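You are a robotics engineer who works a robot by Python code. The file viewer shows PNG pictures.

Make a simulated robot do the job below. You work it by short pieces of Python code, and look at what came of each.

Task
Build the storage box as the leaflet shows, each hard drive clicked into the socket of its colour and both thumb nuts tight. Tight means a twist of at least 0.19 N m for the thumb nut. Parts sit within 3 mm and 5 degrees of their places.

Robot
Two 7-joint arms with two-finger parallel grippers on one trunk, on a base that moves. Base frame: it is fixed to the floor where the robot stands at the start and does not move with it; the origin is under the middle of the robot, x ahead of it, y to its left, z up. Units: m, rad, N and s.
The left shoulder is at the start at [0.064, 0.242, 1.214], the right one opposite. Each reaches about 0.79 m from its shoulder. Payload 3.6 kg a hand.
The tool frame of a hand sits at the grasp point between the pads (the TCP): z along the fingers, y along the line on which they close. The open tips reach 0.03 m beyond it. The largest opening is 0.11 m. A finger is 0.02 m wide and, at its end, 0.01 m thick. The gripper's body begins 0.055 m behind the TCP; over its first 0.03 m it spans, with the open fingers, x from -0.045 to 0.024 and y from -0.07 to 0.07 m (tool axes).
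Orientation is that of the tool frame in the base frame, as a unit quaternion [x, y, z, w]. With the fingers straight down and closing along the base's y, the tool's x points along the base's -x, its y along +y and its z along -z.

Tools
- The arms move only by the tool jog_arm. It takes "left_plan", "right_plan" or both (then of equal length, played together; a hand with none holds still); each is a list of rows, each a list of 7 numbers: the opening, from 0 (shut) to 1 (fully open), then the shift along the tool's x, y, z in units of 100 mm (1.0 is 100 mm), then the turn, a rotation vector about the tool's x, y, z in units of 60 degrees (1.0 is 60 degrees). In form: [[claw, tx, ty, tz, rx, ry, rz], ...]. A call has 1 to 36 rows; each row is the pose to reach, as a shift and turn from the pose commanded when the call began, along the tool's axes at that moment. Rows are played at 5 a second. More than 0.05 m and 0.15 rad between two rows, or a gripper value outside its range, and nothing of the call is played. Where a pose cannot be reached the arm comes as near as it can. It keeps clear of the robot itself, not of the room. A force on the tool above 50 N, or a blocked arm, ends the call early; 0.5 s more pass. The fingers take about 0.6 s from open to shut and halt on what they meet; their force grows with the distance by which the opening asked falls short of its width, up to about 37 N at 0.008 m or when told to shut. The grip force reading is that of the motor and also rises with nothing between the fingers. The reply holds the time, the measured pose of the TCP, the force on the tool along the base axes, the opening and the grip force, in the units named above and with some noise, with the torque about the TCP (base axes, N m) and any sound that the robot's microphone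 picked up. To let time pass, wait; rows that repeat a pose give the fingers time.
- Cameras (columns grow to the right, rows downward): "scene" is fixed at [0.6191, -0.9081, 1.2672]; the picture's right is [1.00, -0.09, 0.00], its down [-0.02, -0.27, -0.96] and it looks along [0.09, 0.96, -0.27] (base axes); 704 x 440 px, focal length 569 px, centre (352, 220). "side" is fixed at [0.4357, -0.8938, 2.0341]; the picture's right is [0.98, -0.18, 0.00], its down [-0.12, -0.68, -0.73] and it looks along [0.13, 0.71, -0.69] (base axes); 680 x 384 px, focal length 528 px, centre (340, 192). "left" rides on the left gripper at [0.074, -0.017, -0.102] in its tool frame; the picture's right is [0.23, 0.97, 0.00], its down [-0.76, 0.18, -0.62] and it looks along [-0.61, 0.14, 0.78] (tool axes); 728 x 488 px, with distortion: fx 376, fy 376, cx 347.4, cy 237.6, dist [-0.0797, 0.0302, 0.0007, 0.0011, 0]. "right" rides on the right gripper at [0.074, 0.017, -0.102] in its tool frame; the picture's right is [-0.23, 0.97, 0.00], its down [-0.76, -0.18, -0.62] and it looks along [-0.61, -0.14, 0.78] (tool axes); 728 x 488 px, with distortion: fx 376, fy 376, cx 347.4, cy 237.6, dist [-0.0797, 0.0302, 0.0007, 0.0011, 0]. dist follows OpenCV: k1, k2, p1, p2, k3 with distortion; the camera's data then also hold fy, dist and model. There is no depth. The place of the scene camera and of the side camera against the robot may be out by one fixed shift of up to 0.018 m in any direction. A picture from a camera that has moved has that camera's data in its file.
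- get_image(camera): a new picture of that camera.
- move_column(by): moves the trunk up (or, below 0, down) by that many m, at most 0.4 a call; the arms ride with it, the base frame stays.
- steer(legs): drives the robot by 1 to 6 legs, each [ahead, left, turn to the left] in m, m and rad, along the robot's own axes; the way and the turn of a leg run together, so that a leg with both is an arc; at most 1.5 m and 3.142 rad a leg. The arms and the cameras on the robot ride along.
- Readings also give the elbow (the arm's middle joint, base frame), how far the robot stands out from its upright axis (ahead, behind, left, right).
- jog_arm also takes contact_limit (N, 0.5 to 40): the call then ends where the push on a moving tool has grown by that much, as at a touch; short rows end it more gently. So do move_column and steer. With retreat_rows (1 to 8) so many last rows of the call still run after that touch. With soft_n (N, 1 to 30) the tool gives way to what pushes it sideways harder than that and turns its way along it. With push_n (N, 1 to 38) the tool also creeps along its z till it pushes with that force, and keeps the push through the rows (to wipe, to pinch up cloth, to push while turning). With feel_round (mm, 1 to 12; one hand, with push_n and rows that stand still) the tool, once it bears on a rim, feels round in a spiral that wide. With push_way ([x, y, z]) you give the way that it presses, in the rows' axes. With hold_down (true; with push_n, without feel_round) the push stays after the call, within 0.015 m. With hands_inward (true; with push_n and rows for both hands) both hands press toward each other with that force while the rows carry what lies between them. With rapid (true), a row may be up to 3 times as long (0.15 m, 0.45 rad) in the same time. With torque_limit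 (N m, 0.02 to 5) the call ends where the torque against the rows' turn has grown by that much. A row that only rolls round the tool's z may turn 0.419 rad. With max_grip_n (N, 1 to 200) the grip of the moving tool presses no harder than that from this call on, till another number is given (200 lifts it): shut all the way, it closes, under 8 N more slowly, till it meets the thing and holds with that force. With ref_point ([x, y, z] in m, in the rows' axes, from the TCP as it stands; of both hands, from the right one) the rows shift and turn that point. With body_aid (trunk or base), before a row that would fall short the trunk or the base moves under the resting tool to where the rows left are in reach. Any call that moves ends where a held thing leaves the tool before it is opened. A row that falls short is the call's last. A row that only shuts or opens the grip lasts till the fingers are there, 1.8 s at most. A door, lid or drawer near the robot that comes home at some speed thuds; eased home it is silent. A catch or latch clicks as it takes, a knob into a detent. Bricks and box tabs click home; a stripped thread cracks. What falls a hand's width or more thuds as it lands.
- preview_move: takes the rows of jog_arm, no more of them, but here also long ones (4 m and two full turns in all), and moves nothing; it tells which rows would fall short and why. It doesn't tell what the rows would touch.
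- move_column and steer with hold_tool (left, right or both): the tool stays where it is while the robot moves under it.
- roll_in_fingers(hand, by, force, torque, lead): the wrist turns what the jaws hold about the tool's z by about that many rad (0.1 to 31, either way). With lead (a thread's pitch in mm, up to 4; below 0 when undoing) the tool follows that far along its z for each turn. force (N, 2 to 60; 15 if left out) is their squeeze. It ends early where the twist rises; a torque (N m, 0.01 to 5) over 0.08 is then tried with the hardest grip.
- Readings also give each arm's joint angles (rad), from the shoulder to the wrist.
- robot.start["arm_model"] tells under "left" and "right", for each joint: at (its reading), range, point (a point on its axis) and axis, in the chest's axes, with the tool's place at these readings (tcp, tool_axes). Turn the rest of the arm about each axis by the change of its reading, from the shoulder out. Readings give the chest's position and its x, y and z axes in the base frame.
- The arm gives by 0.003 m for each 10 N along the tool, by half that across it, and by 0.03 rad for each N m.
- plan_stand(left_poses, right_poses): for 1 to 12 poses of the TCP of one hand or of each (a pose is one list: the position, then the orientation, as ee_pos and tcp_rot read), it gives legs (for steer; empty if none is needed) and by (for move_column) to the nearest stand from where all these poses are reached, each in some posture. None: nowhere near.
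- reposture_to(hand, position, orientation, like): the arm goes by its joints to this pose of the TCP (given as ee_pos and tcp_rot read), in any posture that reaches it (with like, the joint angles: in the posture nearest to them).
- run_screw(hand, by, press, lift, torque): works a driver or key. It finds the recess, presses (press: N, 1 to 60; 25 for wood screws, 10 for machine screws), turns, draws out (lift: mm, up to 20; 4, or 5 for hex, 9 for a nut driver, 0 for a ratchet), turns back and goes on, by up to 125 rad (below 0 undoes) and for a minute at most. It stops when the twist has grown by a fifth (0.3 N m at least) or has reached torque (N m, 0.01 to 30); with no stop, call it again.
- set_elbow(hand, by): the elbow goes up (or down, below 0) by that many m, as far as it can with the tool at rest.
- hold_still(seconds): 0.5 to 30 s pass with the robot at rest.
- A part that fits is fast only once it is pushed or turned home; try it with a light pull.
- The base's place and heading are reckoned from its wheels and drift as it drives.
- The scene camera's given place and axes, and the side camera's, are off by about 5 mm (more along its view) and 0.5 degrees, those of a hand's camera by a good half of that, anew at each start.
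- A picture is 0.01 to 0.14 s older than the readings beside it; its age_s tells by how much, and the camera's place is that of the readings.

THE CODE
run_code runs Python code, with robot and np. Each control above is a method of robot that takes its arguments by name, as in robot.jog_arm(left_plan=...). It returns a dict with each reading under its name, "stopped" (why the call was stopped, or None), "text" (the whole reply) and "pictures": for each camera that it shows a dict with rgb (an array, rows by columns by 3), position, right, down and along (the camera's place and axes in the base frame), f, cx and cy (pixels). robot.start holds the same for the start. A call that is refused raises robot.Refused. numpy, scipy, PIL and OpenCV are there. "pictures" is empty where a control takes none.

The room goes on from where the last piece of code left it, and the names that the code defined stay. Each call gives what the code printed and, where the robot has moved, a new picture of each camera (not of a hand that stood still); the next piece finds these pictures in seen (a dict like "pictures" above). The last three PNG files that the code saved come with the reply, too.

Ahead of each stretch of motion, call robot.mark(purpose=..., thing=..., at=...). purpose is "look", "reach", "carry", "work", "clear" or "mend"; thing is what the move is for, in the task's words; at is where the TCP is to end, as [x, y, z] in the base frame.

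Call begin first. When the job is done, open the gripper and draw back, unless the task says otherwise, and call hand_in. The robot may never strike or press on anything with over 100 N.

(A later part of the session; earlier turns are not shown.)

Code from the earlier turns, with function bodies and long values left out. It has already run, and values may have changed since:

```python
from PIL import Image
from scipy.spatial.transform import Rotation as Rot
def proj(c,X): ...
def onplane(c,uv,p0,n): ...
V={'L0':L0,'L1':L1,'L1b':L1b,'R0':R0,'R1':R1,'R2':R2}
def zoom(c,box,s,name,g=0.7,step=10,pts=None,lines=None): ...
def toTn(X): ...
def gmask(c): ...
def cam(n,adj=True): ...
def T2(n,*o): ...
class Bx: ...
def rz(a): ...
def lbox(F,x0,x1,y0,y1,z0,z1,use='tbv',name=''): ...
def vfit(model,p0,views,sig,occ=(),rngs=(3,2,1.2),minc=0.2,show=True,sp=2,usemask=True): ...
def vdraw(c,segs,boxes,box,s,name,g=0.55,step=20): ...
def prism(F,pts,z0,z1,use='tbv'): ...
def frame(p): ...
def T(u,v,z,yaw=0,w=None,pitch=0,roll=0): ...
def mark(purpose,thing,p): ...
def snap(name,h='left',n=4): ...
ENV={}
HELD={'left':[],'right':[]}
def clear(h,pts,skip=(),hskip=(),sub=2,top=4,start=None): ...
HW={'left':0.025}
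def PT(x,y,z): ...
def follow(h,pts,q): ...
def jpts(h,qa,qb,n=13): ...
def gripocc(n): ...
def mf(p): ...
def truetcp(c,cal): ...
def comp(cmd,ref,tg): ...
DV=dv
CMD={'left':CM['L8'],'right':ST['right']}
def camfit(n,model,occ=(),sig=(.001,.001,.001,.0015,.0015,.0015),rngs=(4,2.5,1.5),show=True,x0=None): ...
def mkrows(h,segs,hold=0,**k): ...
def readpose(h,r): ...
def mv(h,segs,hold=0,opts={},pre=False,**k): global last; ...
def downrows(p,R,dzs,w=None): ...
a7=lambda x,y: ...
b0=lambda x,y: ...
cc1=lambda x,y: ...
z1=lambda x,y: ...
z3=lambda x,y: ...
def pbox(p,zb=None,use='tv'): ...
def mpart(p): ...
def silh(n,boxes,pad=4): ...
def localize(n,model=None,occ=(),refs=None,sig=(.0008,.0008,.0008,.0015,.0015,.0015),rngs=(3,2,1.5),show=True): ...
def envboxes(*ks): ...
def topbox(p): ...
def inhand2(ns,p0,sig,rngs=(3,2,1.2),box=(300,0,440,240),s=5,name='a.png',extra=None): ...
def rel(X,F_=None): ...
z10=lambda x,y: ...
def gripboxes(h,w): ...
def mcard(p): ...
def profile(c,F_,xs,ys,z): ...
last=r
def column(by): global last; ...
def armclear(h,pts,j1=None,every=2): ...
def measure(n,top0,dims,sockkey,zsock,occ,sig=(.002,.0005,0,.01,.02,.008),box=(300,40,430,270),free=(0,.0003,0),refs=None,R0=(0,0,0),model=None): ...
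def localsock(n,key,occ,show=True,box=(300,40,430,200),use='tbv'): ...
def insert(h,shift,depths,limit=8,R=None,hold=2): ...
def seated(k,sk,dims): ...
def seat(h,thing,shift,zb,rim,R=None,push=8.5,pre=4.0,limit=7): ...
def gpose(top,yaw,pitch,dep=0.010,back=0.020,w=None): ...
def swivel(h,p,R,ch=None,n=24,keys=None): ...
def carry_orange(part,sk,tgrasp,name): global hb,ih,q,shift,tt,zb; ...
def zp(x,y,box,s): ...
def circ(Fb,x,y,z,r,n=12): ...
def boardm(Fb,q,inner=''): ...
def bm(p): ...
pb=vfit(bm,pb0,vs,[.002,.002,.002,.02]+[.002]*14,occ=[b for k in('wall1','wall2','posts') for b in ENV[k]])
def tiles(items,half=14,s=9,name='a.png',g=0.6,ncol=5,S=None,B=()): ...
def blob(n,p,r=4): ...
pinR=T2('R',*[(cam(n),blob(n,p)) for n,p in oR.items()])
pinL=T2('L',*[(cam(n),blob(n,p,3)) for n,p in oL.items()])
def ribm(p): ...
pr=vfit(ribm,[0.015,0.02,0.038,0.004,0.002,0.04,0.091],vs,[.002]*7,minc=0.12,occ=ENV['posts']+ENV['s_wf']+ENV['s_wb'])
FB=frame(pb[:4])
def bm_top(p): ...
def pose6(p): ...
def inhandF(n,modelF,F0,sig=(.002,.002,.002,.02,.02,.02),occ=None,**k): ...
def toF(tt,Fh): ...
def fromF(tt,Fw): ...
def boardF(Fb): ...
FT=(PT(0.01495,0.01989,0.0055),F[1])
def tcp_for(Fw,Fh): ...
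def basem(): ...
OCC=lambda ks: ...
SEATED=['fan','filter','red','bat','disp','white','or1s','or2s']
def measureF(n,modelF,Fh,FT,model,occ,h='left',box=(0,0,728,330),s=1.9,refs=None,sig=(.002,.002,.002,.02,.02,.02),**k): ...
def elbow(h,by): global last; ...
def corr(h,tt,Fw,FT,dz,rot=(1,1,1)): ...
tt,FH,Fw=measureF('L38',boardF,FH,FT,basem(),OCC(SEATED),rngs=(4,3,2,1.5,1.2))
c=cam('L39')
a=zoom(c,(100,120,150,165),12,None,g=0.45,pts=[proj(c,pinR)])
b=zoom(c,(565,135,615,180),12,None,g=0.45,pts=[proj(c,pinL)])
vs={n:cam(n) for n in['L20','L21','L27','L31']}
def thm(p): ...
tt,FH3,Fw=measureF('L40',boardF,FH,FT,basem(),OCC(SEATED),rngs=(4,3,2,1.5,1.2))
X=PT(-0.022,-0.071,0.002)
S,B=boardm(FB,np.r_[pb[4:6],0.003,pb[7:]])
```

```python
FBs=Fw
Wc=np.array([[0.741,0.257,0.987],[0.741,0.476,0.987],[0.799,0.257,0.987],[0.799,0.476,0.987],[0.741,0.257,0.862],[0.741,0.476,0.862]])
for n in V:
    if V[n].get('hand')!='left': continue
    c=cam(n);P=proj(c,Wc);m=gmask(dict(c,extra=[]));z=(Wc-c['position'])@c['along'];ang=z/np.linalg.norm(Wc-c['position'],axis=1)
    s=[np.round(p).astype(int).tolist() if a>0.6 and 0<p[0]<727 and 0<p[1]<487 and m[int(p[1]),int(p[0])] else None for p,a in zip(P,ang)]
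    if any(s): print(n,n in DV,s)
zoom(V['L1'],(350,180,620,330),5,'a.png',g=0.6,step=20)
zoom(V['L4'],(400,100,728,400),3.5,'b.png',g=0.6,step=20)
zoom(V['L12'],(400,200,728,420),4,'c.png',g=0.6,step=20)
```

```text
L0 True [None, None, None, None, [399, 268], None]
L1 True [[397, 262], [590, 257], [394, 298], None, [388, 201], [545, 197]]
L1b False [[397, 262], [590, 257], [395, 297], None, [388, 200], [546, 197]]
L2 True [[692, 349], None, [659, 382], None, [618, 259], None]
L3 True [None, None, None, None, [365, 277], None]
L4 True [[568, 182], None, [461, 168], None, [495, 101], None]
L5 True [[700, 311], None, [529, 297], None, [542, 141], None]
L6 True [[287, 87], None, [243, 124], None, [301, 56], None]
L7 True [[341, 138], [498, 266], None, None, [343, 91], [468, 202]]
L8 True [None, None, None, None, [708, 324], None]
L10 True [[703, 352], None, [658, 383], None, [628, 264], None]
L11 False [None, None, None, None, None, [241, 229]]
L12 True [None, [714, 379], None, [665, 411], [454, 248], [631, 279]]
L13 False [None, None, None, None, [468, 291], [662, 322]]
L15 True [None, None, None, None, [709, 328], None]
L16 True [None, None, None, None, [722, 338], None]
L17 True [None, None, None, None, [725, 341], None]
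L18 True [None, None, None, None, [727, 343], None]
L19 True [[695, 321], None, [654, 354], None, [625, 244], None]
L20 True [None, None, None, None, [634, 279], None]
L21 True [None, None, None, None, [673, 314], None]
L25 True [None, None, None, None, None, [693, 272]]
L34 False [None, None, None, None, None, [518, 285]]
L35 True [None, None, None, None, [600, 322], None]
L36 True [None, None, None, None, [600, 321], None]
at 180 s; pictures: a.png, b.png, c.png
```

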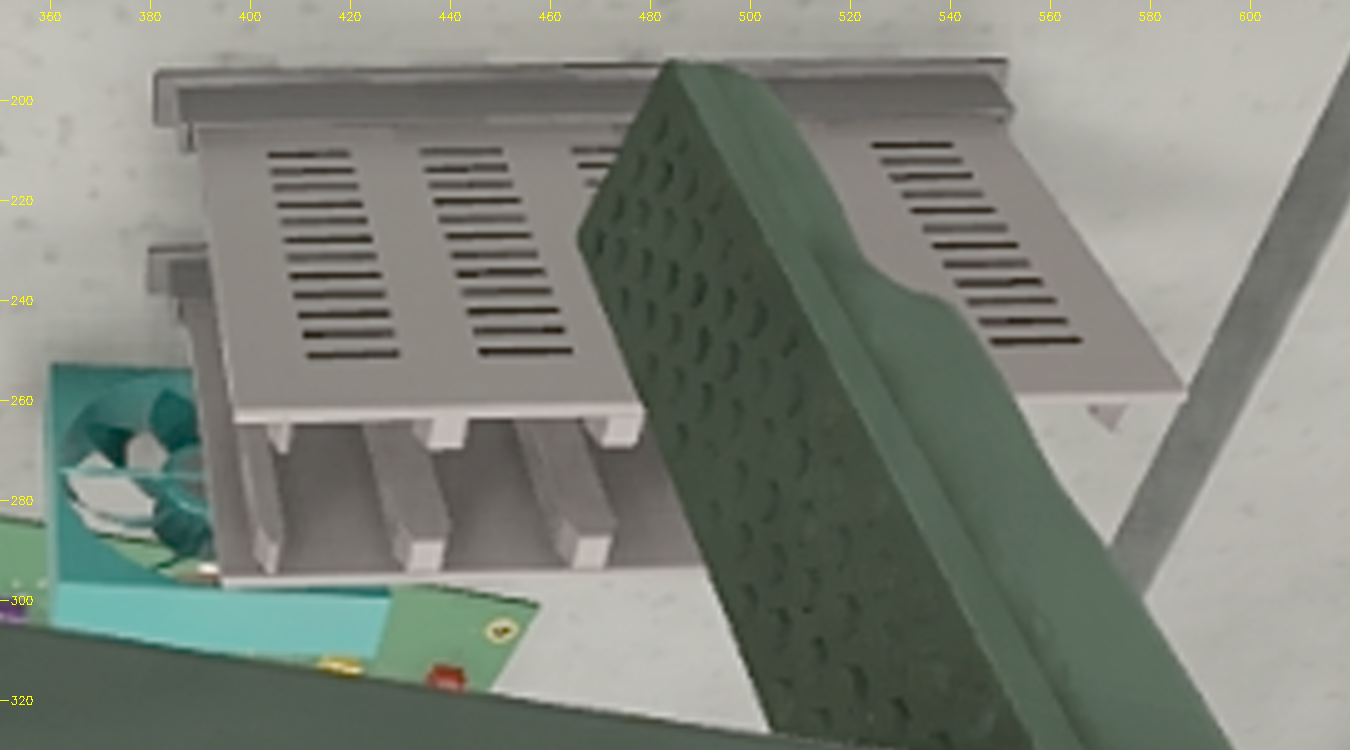

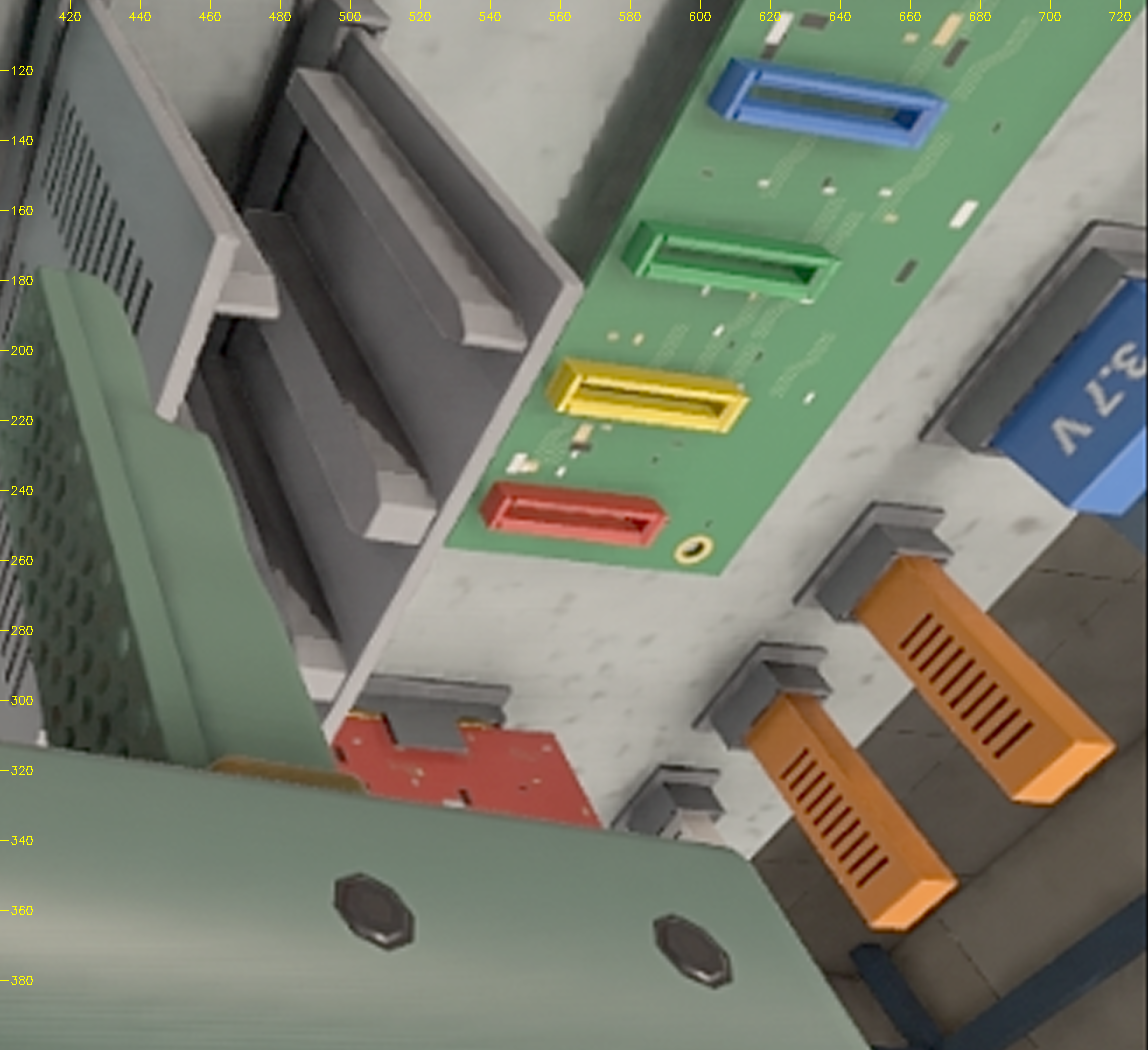

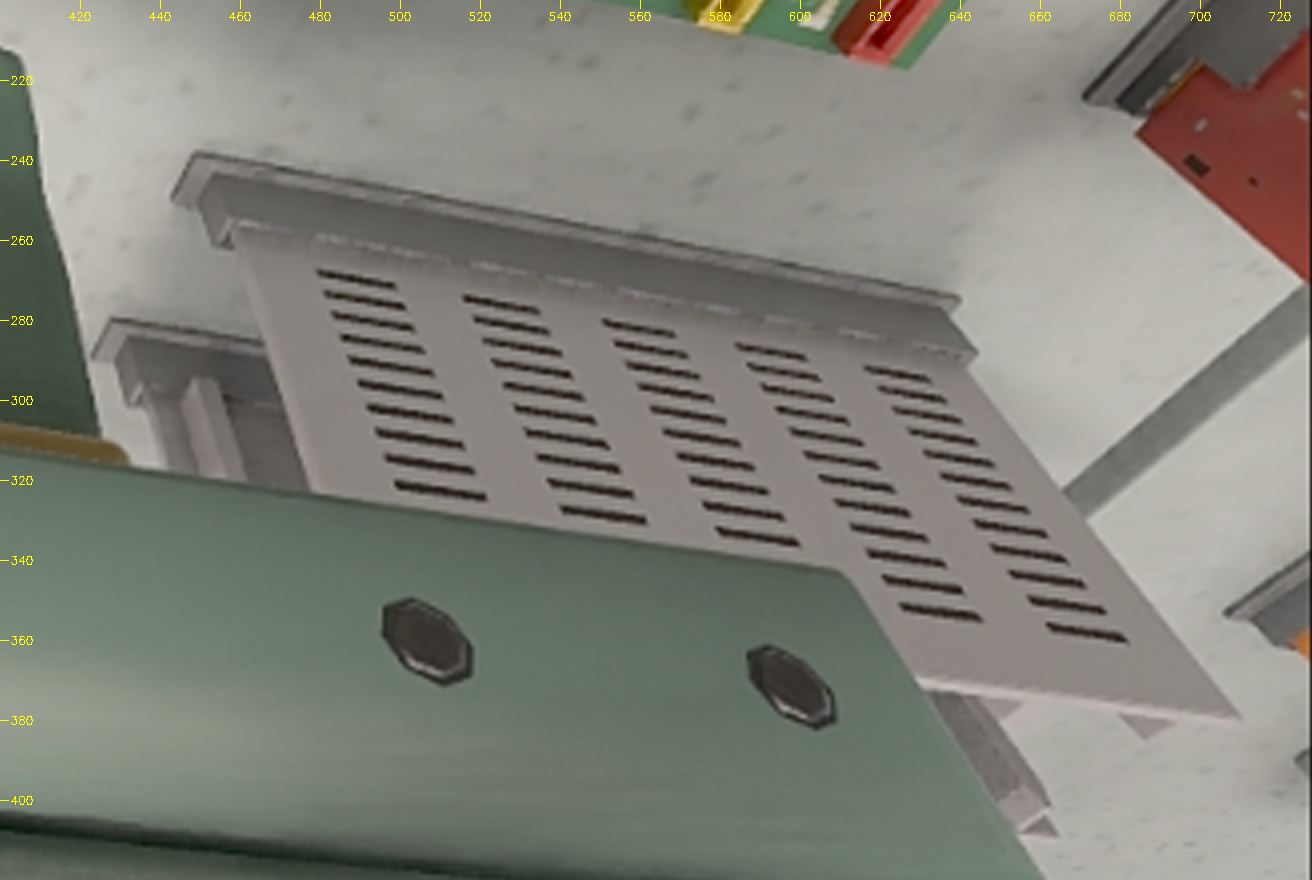

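```python
c1,c4,c5,c12,c7=[cam(n) for n in('L1','L4','L5','L12','L7')]
A=lambda x,y:zp(x,y,(350,180),5);Bq=lambda x,y:zp(x,y,(400,100),3.5);C=lambda x,y:zp(x,y,(400,200),4);D5=lambda x,y:zp(x,y,(500,20),3)
T2('w1 top front right',(c1,A(235,410)),(c4,Bq(583,288)),(c5,D5(592,878)))
T2('w1 top back right',(c1,A(236,423)),(c4,Bq(567,285)),(c5,D5(570,873)))
T2('w1 top front left',(c1,A(1184,392)),(c12,C(1240,715)))
T2('w2 top back right',(c1,A(222,588)),(c4,Bq(220,237)),(c5,D5(91,828)))
T2('w2 top front right',(c1,A(222,578)),(c4,Bq(238,239)),(c5,D5(120,832)))
T2('w1 rib2 top tip R',(c1,A(429,447)),(c4,Bq(363,536)))
T2('w1 rib1 top tip',(c1,A(280,450)),(c4,Bq(461,342)))
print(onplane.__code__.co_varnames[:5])
zoom(V['L5'],(420,100,728,350),4,'a.png',g=0.6,step=20);zoom(V['L7'],(280,70,540,290),5,'b.png',g=0.6,step=20)
```

```text
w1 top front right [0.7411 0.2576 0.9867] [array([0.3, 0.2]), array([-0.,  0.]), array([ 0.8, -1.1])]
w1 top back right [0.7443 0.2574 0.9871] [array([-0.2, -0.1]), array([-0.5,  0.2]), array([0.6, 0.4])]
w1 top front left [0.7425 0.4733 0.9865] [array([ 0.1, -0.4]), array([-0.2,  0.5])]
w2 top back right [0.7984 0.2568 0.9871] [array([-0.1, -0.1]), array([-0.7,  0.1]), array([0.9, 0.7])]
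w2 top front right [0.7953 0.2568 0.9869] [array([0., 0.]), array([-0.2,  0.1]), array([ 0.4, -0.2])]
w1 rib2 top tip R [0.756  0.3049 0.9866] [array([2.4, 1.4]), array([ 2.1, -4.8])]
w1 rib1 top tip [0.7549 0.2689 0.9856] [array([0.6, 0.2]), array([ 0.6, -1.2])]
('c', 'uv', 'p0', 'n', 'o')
at 180 s; pictures: a.png, b.png
```

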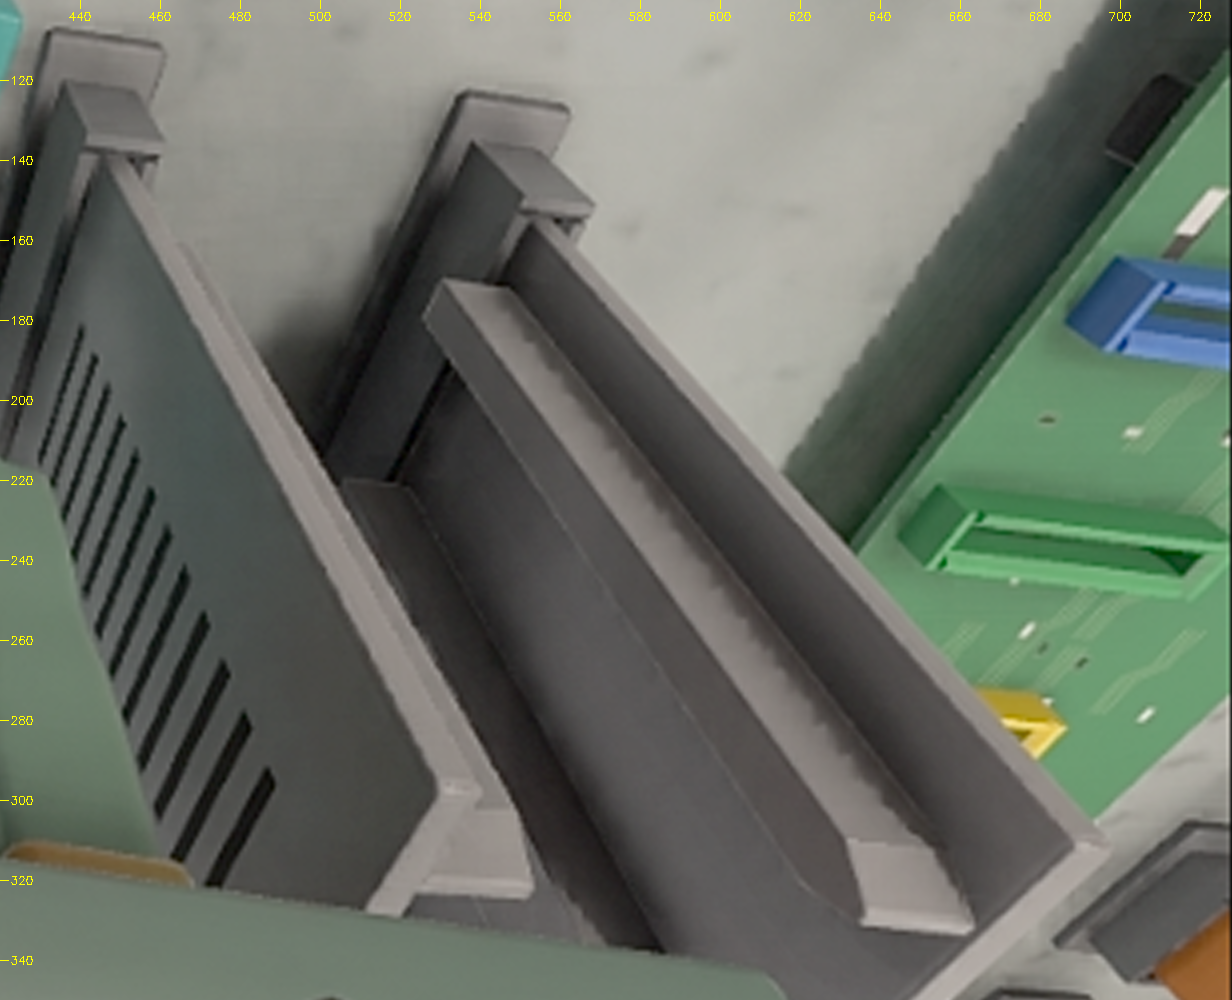

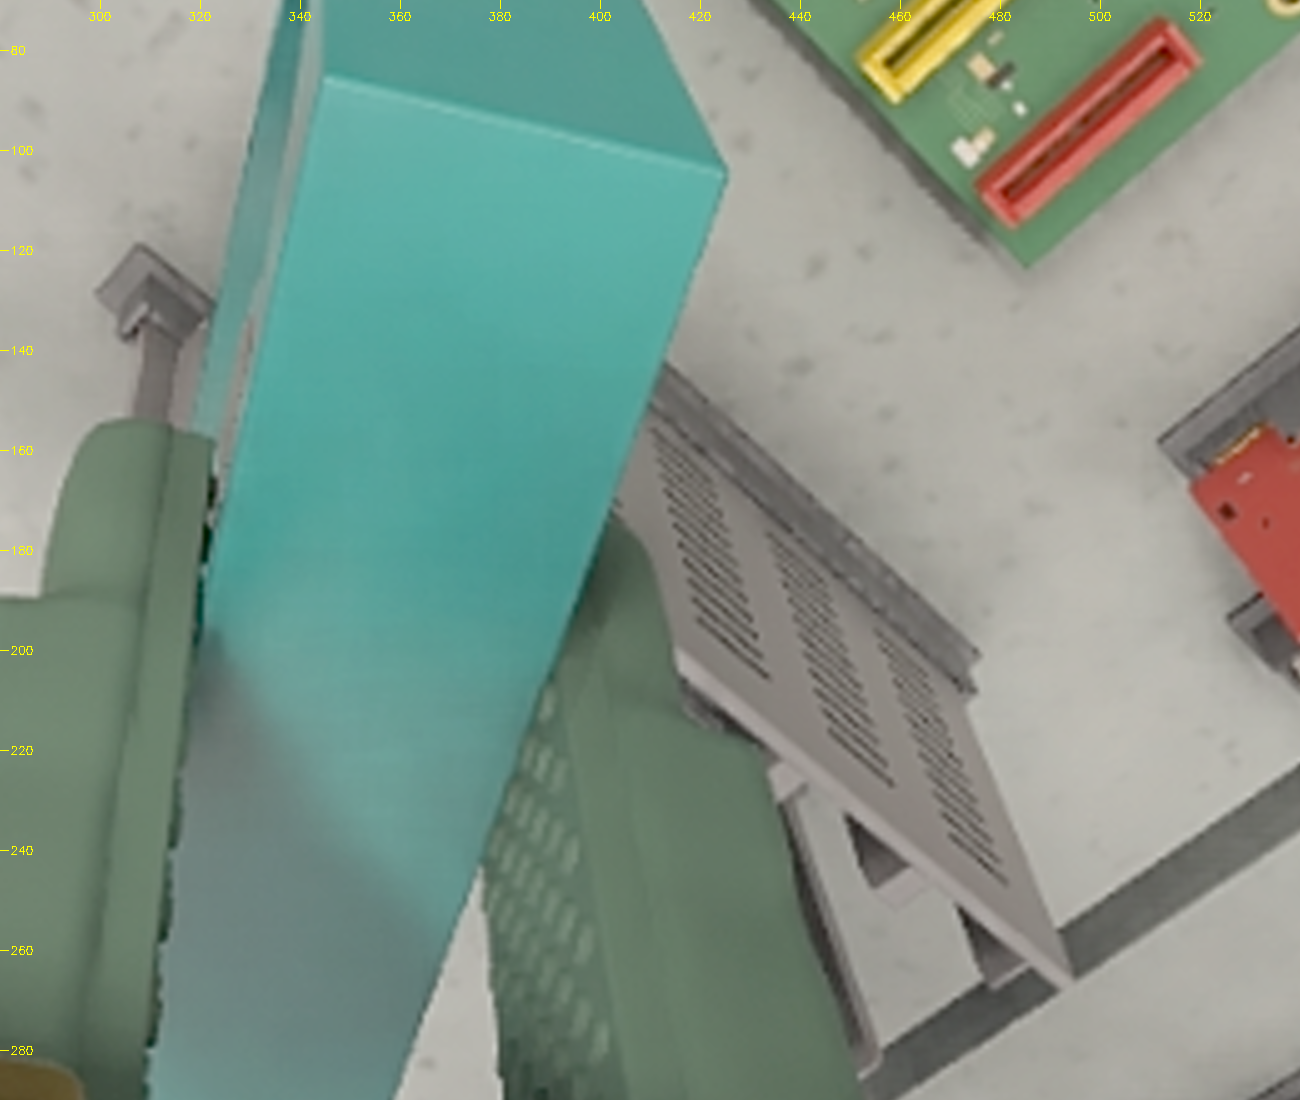

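```python
def wallm(Fw,s,q,slots=None):
    ht,hy,H,d,rw,rt,th,zt,zb,ye=q;o,R=Fw;P=lambda x,y,z:o+R@np.array([s*x,y,z])
    S=prism(Fw,[(-ht,-hy),(-ht,hy),(ht,hy),(ht,-hy)],-H,0,'tbv');B=[lbox(Fw,-ht,ht,-hy,hy,-H,0,name='held')]
    for yc in(-.1,-.06,-.02,.02,.06,.1):
        y0,y1,t0,t1=yc-rw,yc+rw,yc-rt,yc+rt
        if yc==.1: y1=ye;t1=ye;t0=ye-0.001
        if yc==-.1: y0=-ye;t0=-ye;t1=-ye+0.001
        x=ht+d
        if abs(yc)<.09:
            for y,t in((y0,t0),(y1,t1)): S+=[(P(x,y,-zb),P(x,y,-zt-th)),(P(x,y,-zt-th),P(x,t,-zt)),(P(x,t,-zt),P(ht,t,-zt)),(P(ht,y,-zb),P(ht,y,-zt-th))]
            S+=[(P(x,t0,-zt),P(x,t1,-zt))]
        else:
            for y in(y0,y1): S+=[(P(x,y,-zb),P(x,y,-zt-th))]
        B.append(lbox(Fw,s*ht,s*x,y0,y1,-zb,-zt-th,name='held'));B.append(lbox(Fw,s*ht,s*x,min(t0,t1),max(t0,t1),-zt-th,-zt,name='held'))
    return S,B
def wm(p):
    S1,B1=wallm(frame(p[:4]),1,p[8:]);S2,B2=wallm(frame(p[4:8]),-1,p[8:]);return S1+S2,B1+B2
pw0=[0.7435,0.3655,0.9869,-0.007, 0.7977,0.365,0.9869,-0.007, 0.0018,0.1085,0.125,0.011,0.0065,0.003,0.01,0.001,0.10,0.099]
hold=[Bx([0.7435,0.3655,0.871],[0.0052,0.112,0.0115]),Bx([0.7977,0.365,0.871],[0.0052,0.112,0.0115])]
vs={n:cam(n) for n in['L1','L2','L4','L5','L10','L12','L19']}
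pw=vfit(wm,pw0,vs,[.001,.001,.001,.005]*2+[.001,.001,0,.002,.002,.002,.004,.002,0,.002],occ=hold+ENV['posts'],minc=0.12)
S,B=wm(pw)
vdraw(cam('L1'),S,B+hold+gripocc('L1'),(350,180,620,330),5,'a.png',g=0.6);vdraw(cam('L4'),S,B+hold+gripocc('L4'),(400,100,600,330),5,'b.png',g=0.6);vdraw(cam('L10'),S,B+hold,(560,240,728,420),6,'c.png',g=0.6)
```

```text
fit [743.09 365.84 986.58  -9.38 798.25 365.41 986.3   -2.03   1.73 108.88 125.    10.11   6.22   4.01   4.75   0.6  100.    99.72] 
  sd [0.07 0.06 0.08 0.8  0.11 0.05 0.09 1.12 0.04 0.06 0.   0.06 0.04 0.08 0.82 0.1  0.   0.07] n 1572 mad px 0.68
at 180 s; pictures: a.png, b.png, c.png
```

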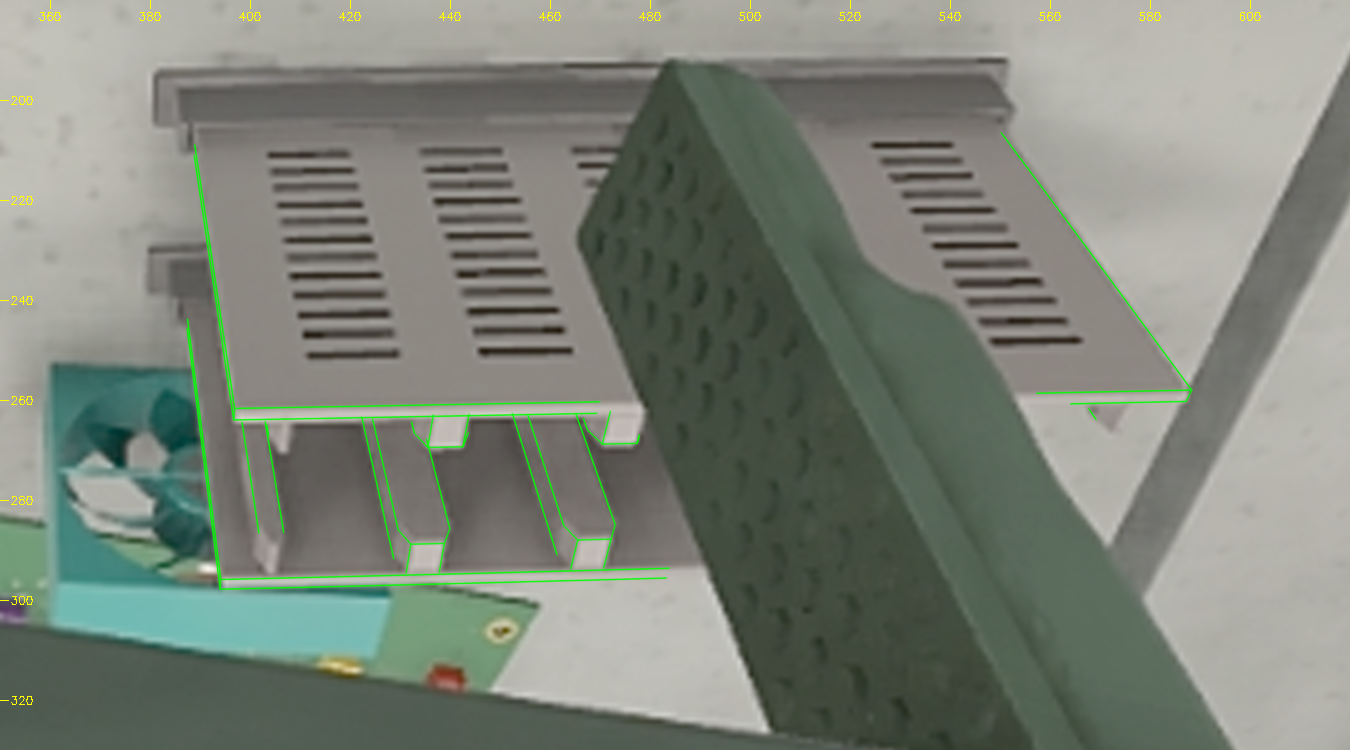

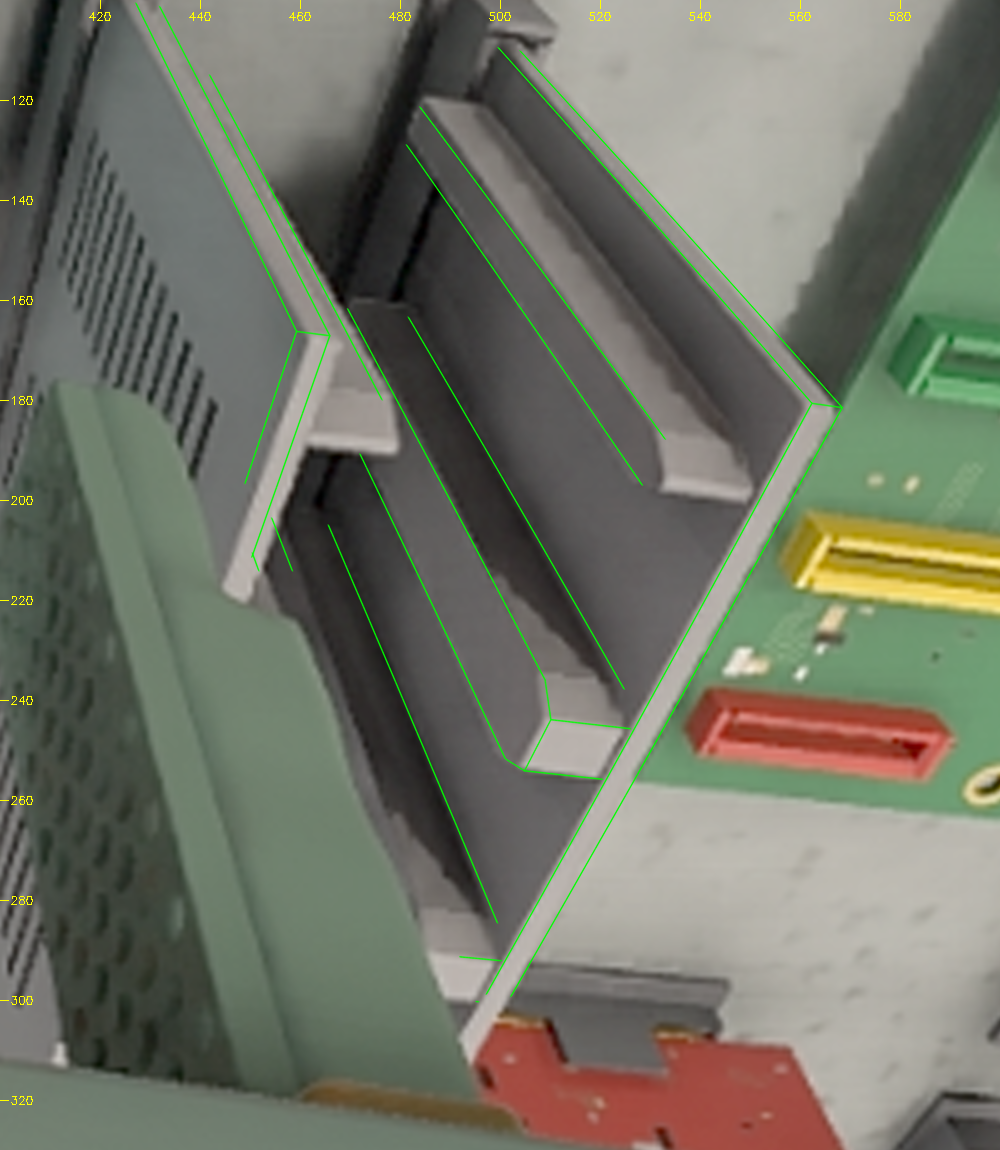

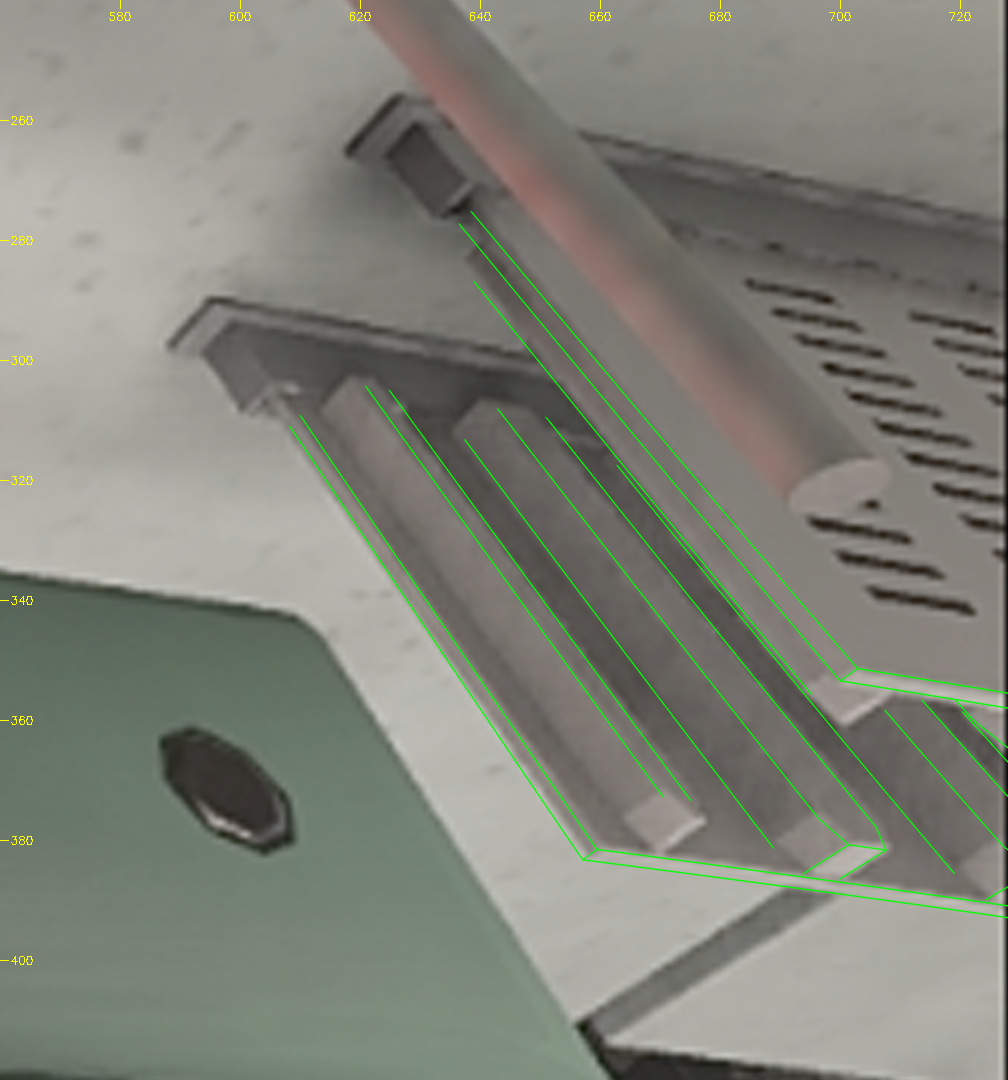

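```python
def fr5(p): return (np.array(p[:3],float),rz(p[3])@Rot.from_rotvec([0,p[4],0]).as_matrix())
def wm(p):
    S1,B1=wallm(fr5(p[:5]),1,p[10:]);S2,B2=wallm(fr5(p[5:10]),-1,p[10:]);return S1+S2,B1+B2
pw0=[0.743,0.3658,0.9869,-0.008,0, 0.7969,0.3654,0.9869,-0.008,-0.01, 0.0018,0.1088,0.125,0.010,0.0062,0.004,0.005,0.0003,0.102,0.0995]
pw=vfit(wm,pw0,vs,[.001,.001,.001,.005,.02]*2+[.001,.001,0,.002,.002,.002,.004,.002,0,.002],occ=hold+ENV['posts'],minc=0.12,rngs=(2,1.5,1.2))
W1,W2=fr5(pw[:5]),fr5(pw[5:10]);qw=pw[10:].copy()
ENV['wall1']=wallm(W1,1,qw)[1];ENV['wall2']=wallm(W2,-1,qw)[1];ENV['wholders']=hold
ENV['boardS']=boardF(FBs)[1];HELD['left']=[];HW['left']=0
g1=W1[0]+[0,0,0.009];g2=W2[0]+[0,0,0.009];YW=np.degrees(pw[3])-90;print(g1,g2,YW)
pc,R=CMD['left']
s1=[downrows(pc,R,[-3.5,-6.5]),0.026,[(pc+[0,0,.08],R,.026),T(0.612,0.0,1.09,-10,.028),T(0.66,0.12,1.125,-40,.03),T(0.73,0.30,1.11,-80,.032),T(g1[0],g1[1],1.06,YW,.032),T(g1[0],g1[1],g1[2]+0.03,YW,.032)]]
mv('left',s1,pre=True);rows,pts=mkrows('left',s1);clear('left',pts[3:],start=pts[2],top=6);armclear('left',pts)
mv('left',s1+[[T(g2[0],g2[1],1.05,YW,.032),T(g2[0],g2[1],g2[2],YW,.032)]],pre=True)
```

```text
fit [743.64 366.07 986.78  -8.81  20.12 797.8  365.65 986.79  -8.49 -26.27   1.81 108.76 125.    10.2    6.09   4.     5.47   0.95 102.   100.12] 
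  sd [0.05 0.04 0.06 0.48 0.83 0.09 0.04 0.08 0.82 0.84 0.02 0.04 0.   0.05 0.04 0.07 0.61 0.09 0.   0.05] n 1641 mad px 0.30
[0.7436 0.3661 0.9958] [0.7978 0.3656 0.9958] -90.50467921397865
23 every row is in reach
clearance: [(('tip', 'boardS'), np.float64(6.8), 0), (('tip', 'wall1'), np.float64(11.4), 19), (('tip', 'plate'), np.float64(14.6), 0), (('tip', 'wall2'), np.float64(19.0), 19), (('tip', 'table'), np.float64(26.2), 0)]
arm clearance 45 ('posts', 0) end q [ 1.07  1.19 -1.18  1.12  1.94 -1.65 -0.92] elbow [0.461 0.384 1.274]
28 every row is in reach
at 180 s; pictures: scene, side
```

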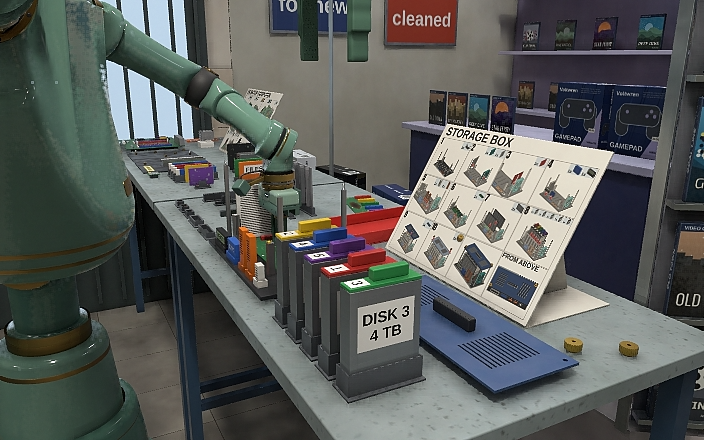

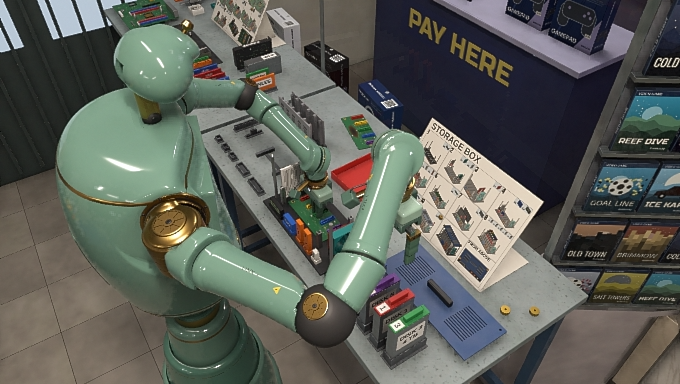

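```python
g1=np.array([0.7418,0.3661,0.9958])
mark('clear','green backplane board',pc+[0,0,.08])
r=mv('left',[downrows(pc,R,[-3.5,-6.5]),0.026,[(pc+[0,0,.08],R,.026)]])
snap('L41',n=6)
mark('reach','grey cage wall',g1)
s1=[[T(0.612,0.0,1.09,-10,.028),T(0.66,0.12,1.125,-40,.03),T(0.73,0.30,1.11,-80,.032),T(g1[0],g1[1],1.06,YW,.032),T(g1[0],g1[1],g1[2]+0.02,YW,.032),T(*g1,YW,.032)]]
r=mv('left',s1);print(r['left_joint angles'],toTn(r['left_elbow']))
snap('L42',n=6);tt=localize('L42',wm(pw),hold);print('tcp-wall',rel(tt[0],W1))
S,B=wm(pw);vdraw(cam('L42'),S,B+hold+gripocc('L42'),(150,0,650,340),2.6,'a.png',g=0.6)
```

```text
t=182.4 left p=[601.  -13.1 982.6] ypr=[-0.22  0.06  0.1 ] F=[ 0.6 -0.4  0.1] M=[ 0.   -0.02  0.04] w=0.026 gf=0.0 stopped=None
   miss mm=[-1.06  0.33 -0.05] mrad=[-1.2  0.9  4.3] ee-cam=[ 0.9  0.8 -0.2]
t=186.8 left p=[741.6 365.4 996.9] ypr=[-90.16   0.24   0.02] F=[-0.4 -1.6 -0.1] M=[ 0.01 -0.01  0.03] w=0.0318 gf=0.0 stopped=None
   miss mm=[-0.17 -0.68  1.08] mrad=[4.3 0.4 6. ] ee-cam=[-0.9  0.6 -1.6]
[0.998, 1.169, -1.159, 1.096, 1.899, -1.574, -0.953] [0.4626 0.3792 1.2642]
L42 adj [ 0.15 -2.1  -0.6  -0.26  0.85 -0.05] matches [4, 12, 3, 16, 8, 6] edges (405, np.float64(0.58))
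  true tcp [741.43 367.42 996.07] [-90.13   0.24  -0.02] true-cmd [-0.37  1.32  0.27] [ 4.2 -0.3  6.5]
tcp-wall [-2.4   1.32  9.24]
at 187 s; pictures: scene, left, side, a.png
```

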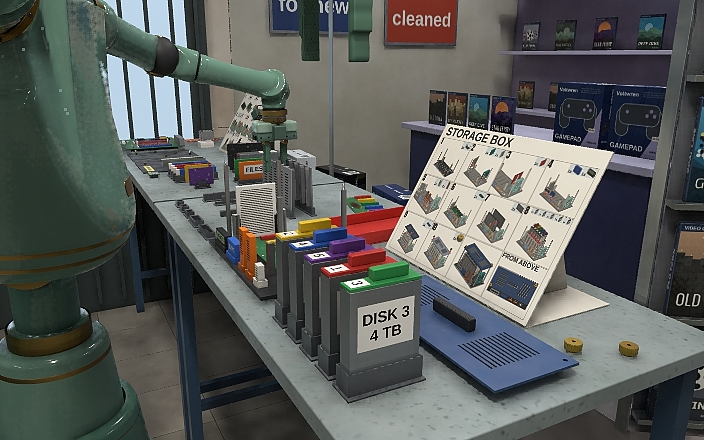

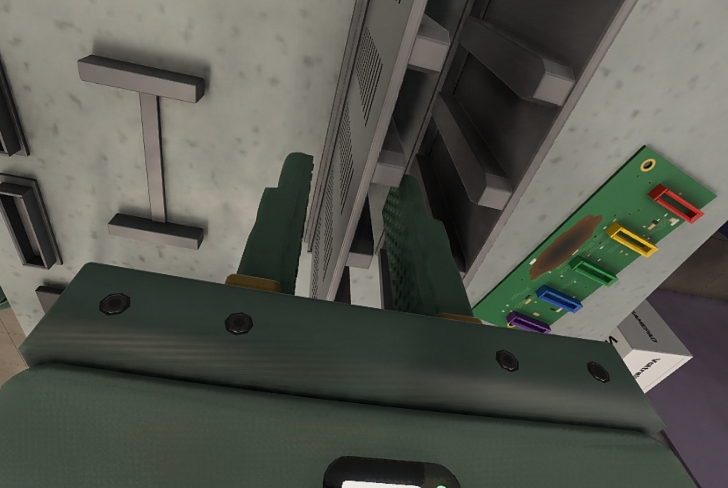

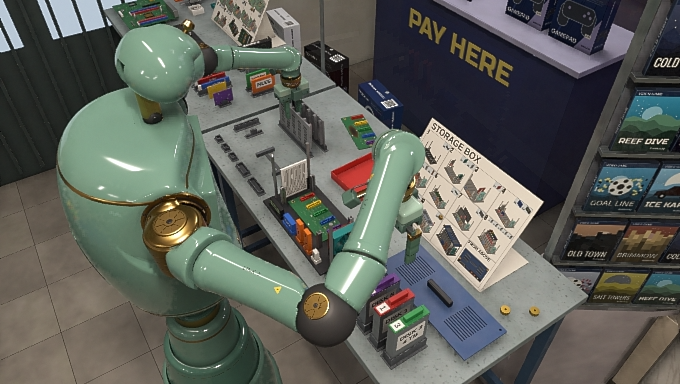

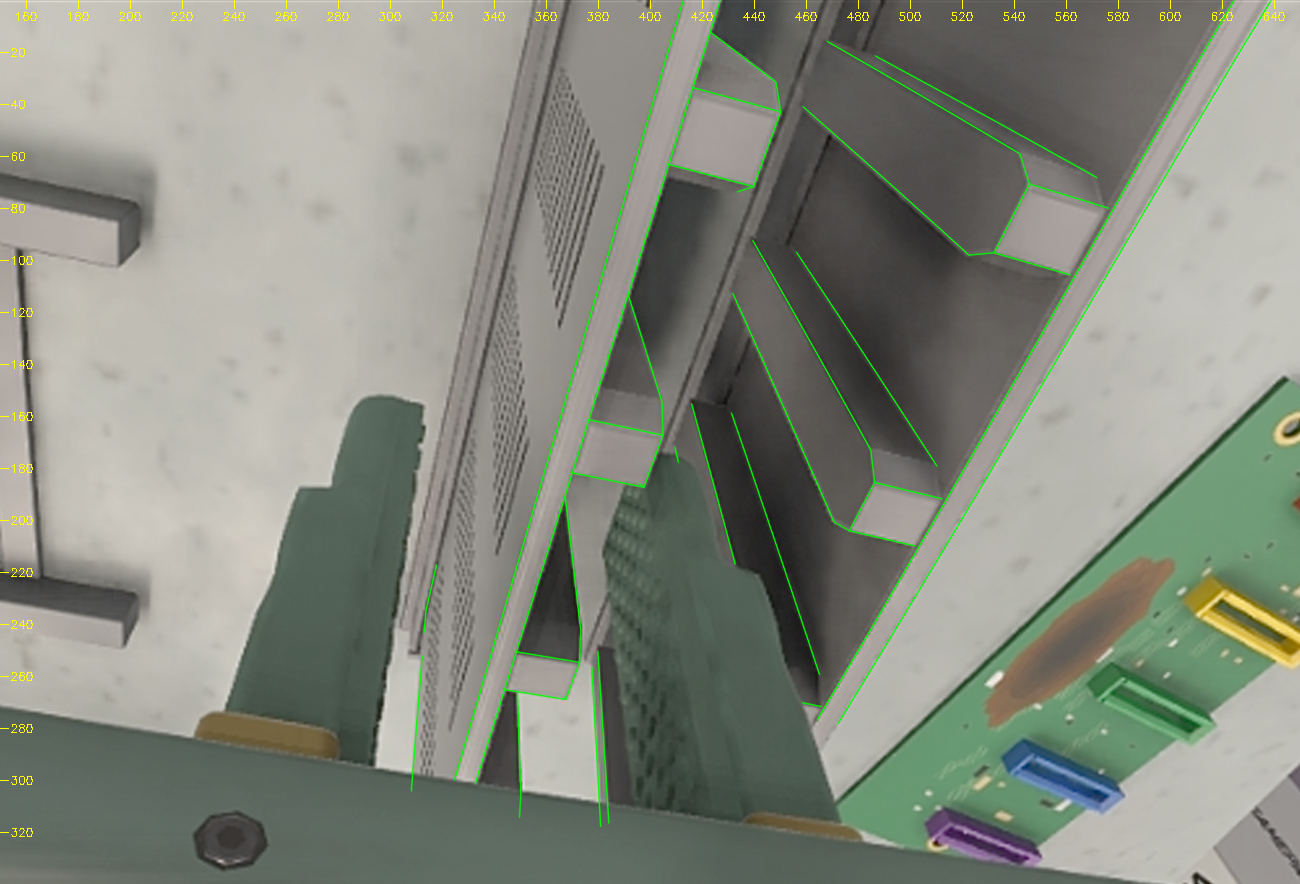

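```python
r=mv('left',[0.0],hold=1)
snap('L43',n=6)
w2=wallm(W2,-1,qw)
V['L43']['extra']=silh('L43',wallm(fromF(tt,W1),1,qw)[1],pad=10)
tt=localize('L43',w2,hold+ENV['wall1'])
wallF1=lambda Fw:wallm(Fw,1,qw)
F0=fromF(tt,(np.array([0.7416,W1[0][1],W1[0][2]]),rz(np.radians(-0.15))))
FH=inhandF('L43',wallF1,F0,rngs=(4,3,2,1.2),minc=0.12);print(FH[0]*1e3,FH[1].round(4))
Fw=toF(tt,FH);print(Fw[0]*1e3,Fw[1].round(4))
S,B=wallF1(Fw);vdraw(cam('L43'),S+w2[0],B+w2[1]+hold+gripocc('L43'),(150,0,650,340),2.6,'a.png',g=0.6)
```

```text
t=187.8 left p=[741.5 367.6 996.2] ypr=[-90.43   0.17   0.09] F=[-2.2 -0.7 -0.4] M=[0.07 0.17 0.02] w=0.0032 gf=36.7 stopped=None
   miss mm=[-0.26  1.55  0.36] mrad=[2.9 1.6 1.2] ee-cam=[-1.1 -1.4 -1.1]
   ['left_mean force: [-0.77, -0.39, -0.01]', 'right_mean force: [-0.11, 0.16, 0.03]']
L43 adj [ 0.17 -0.32  0.25 -0.02 -1.77  0.08] matches [4, 11, 4, 16, 9, 11] edges (336, np.float64(0.61))
  true tcp [741.46 367.73 995.77] [-90.5    0.15   0.17] true-cmd [-0.34  1.63 -0.03] [2.6 2.9 0.1]
fit [ 0.09  0.63  0.68 13.91  4.64  2.05] 
  sd [0.04 0.1  0.25 0.93 1.34 1.95] n 123 mad px 0.19
[-1.5814  0.8153  9.6694] [[ 0.0041  1.     -0.002 ]
 [ 0.9999 -0.0041  0.011 ]
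 [ 0.011  -0.0021 -0.9999]]
[742.233  366.1639 986.0948] [[ 0.9999  0.0047  0.0139]
 [-0.0046  1.     -0.0048]
 [-0.0139  0.0047  0.9999]]
at 188 s; pictures: scene, left, side, a.png
```

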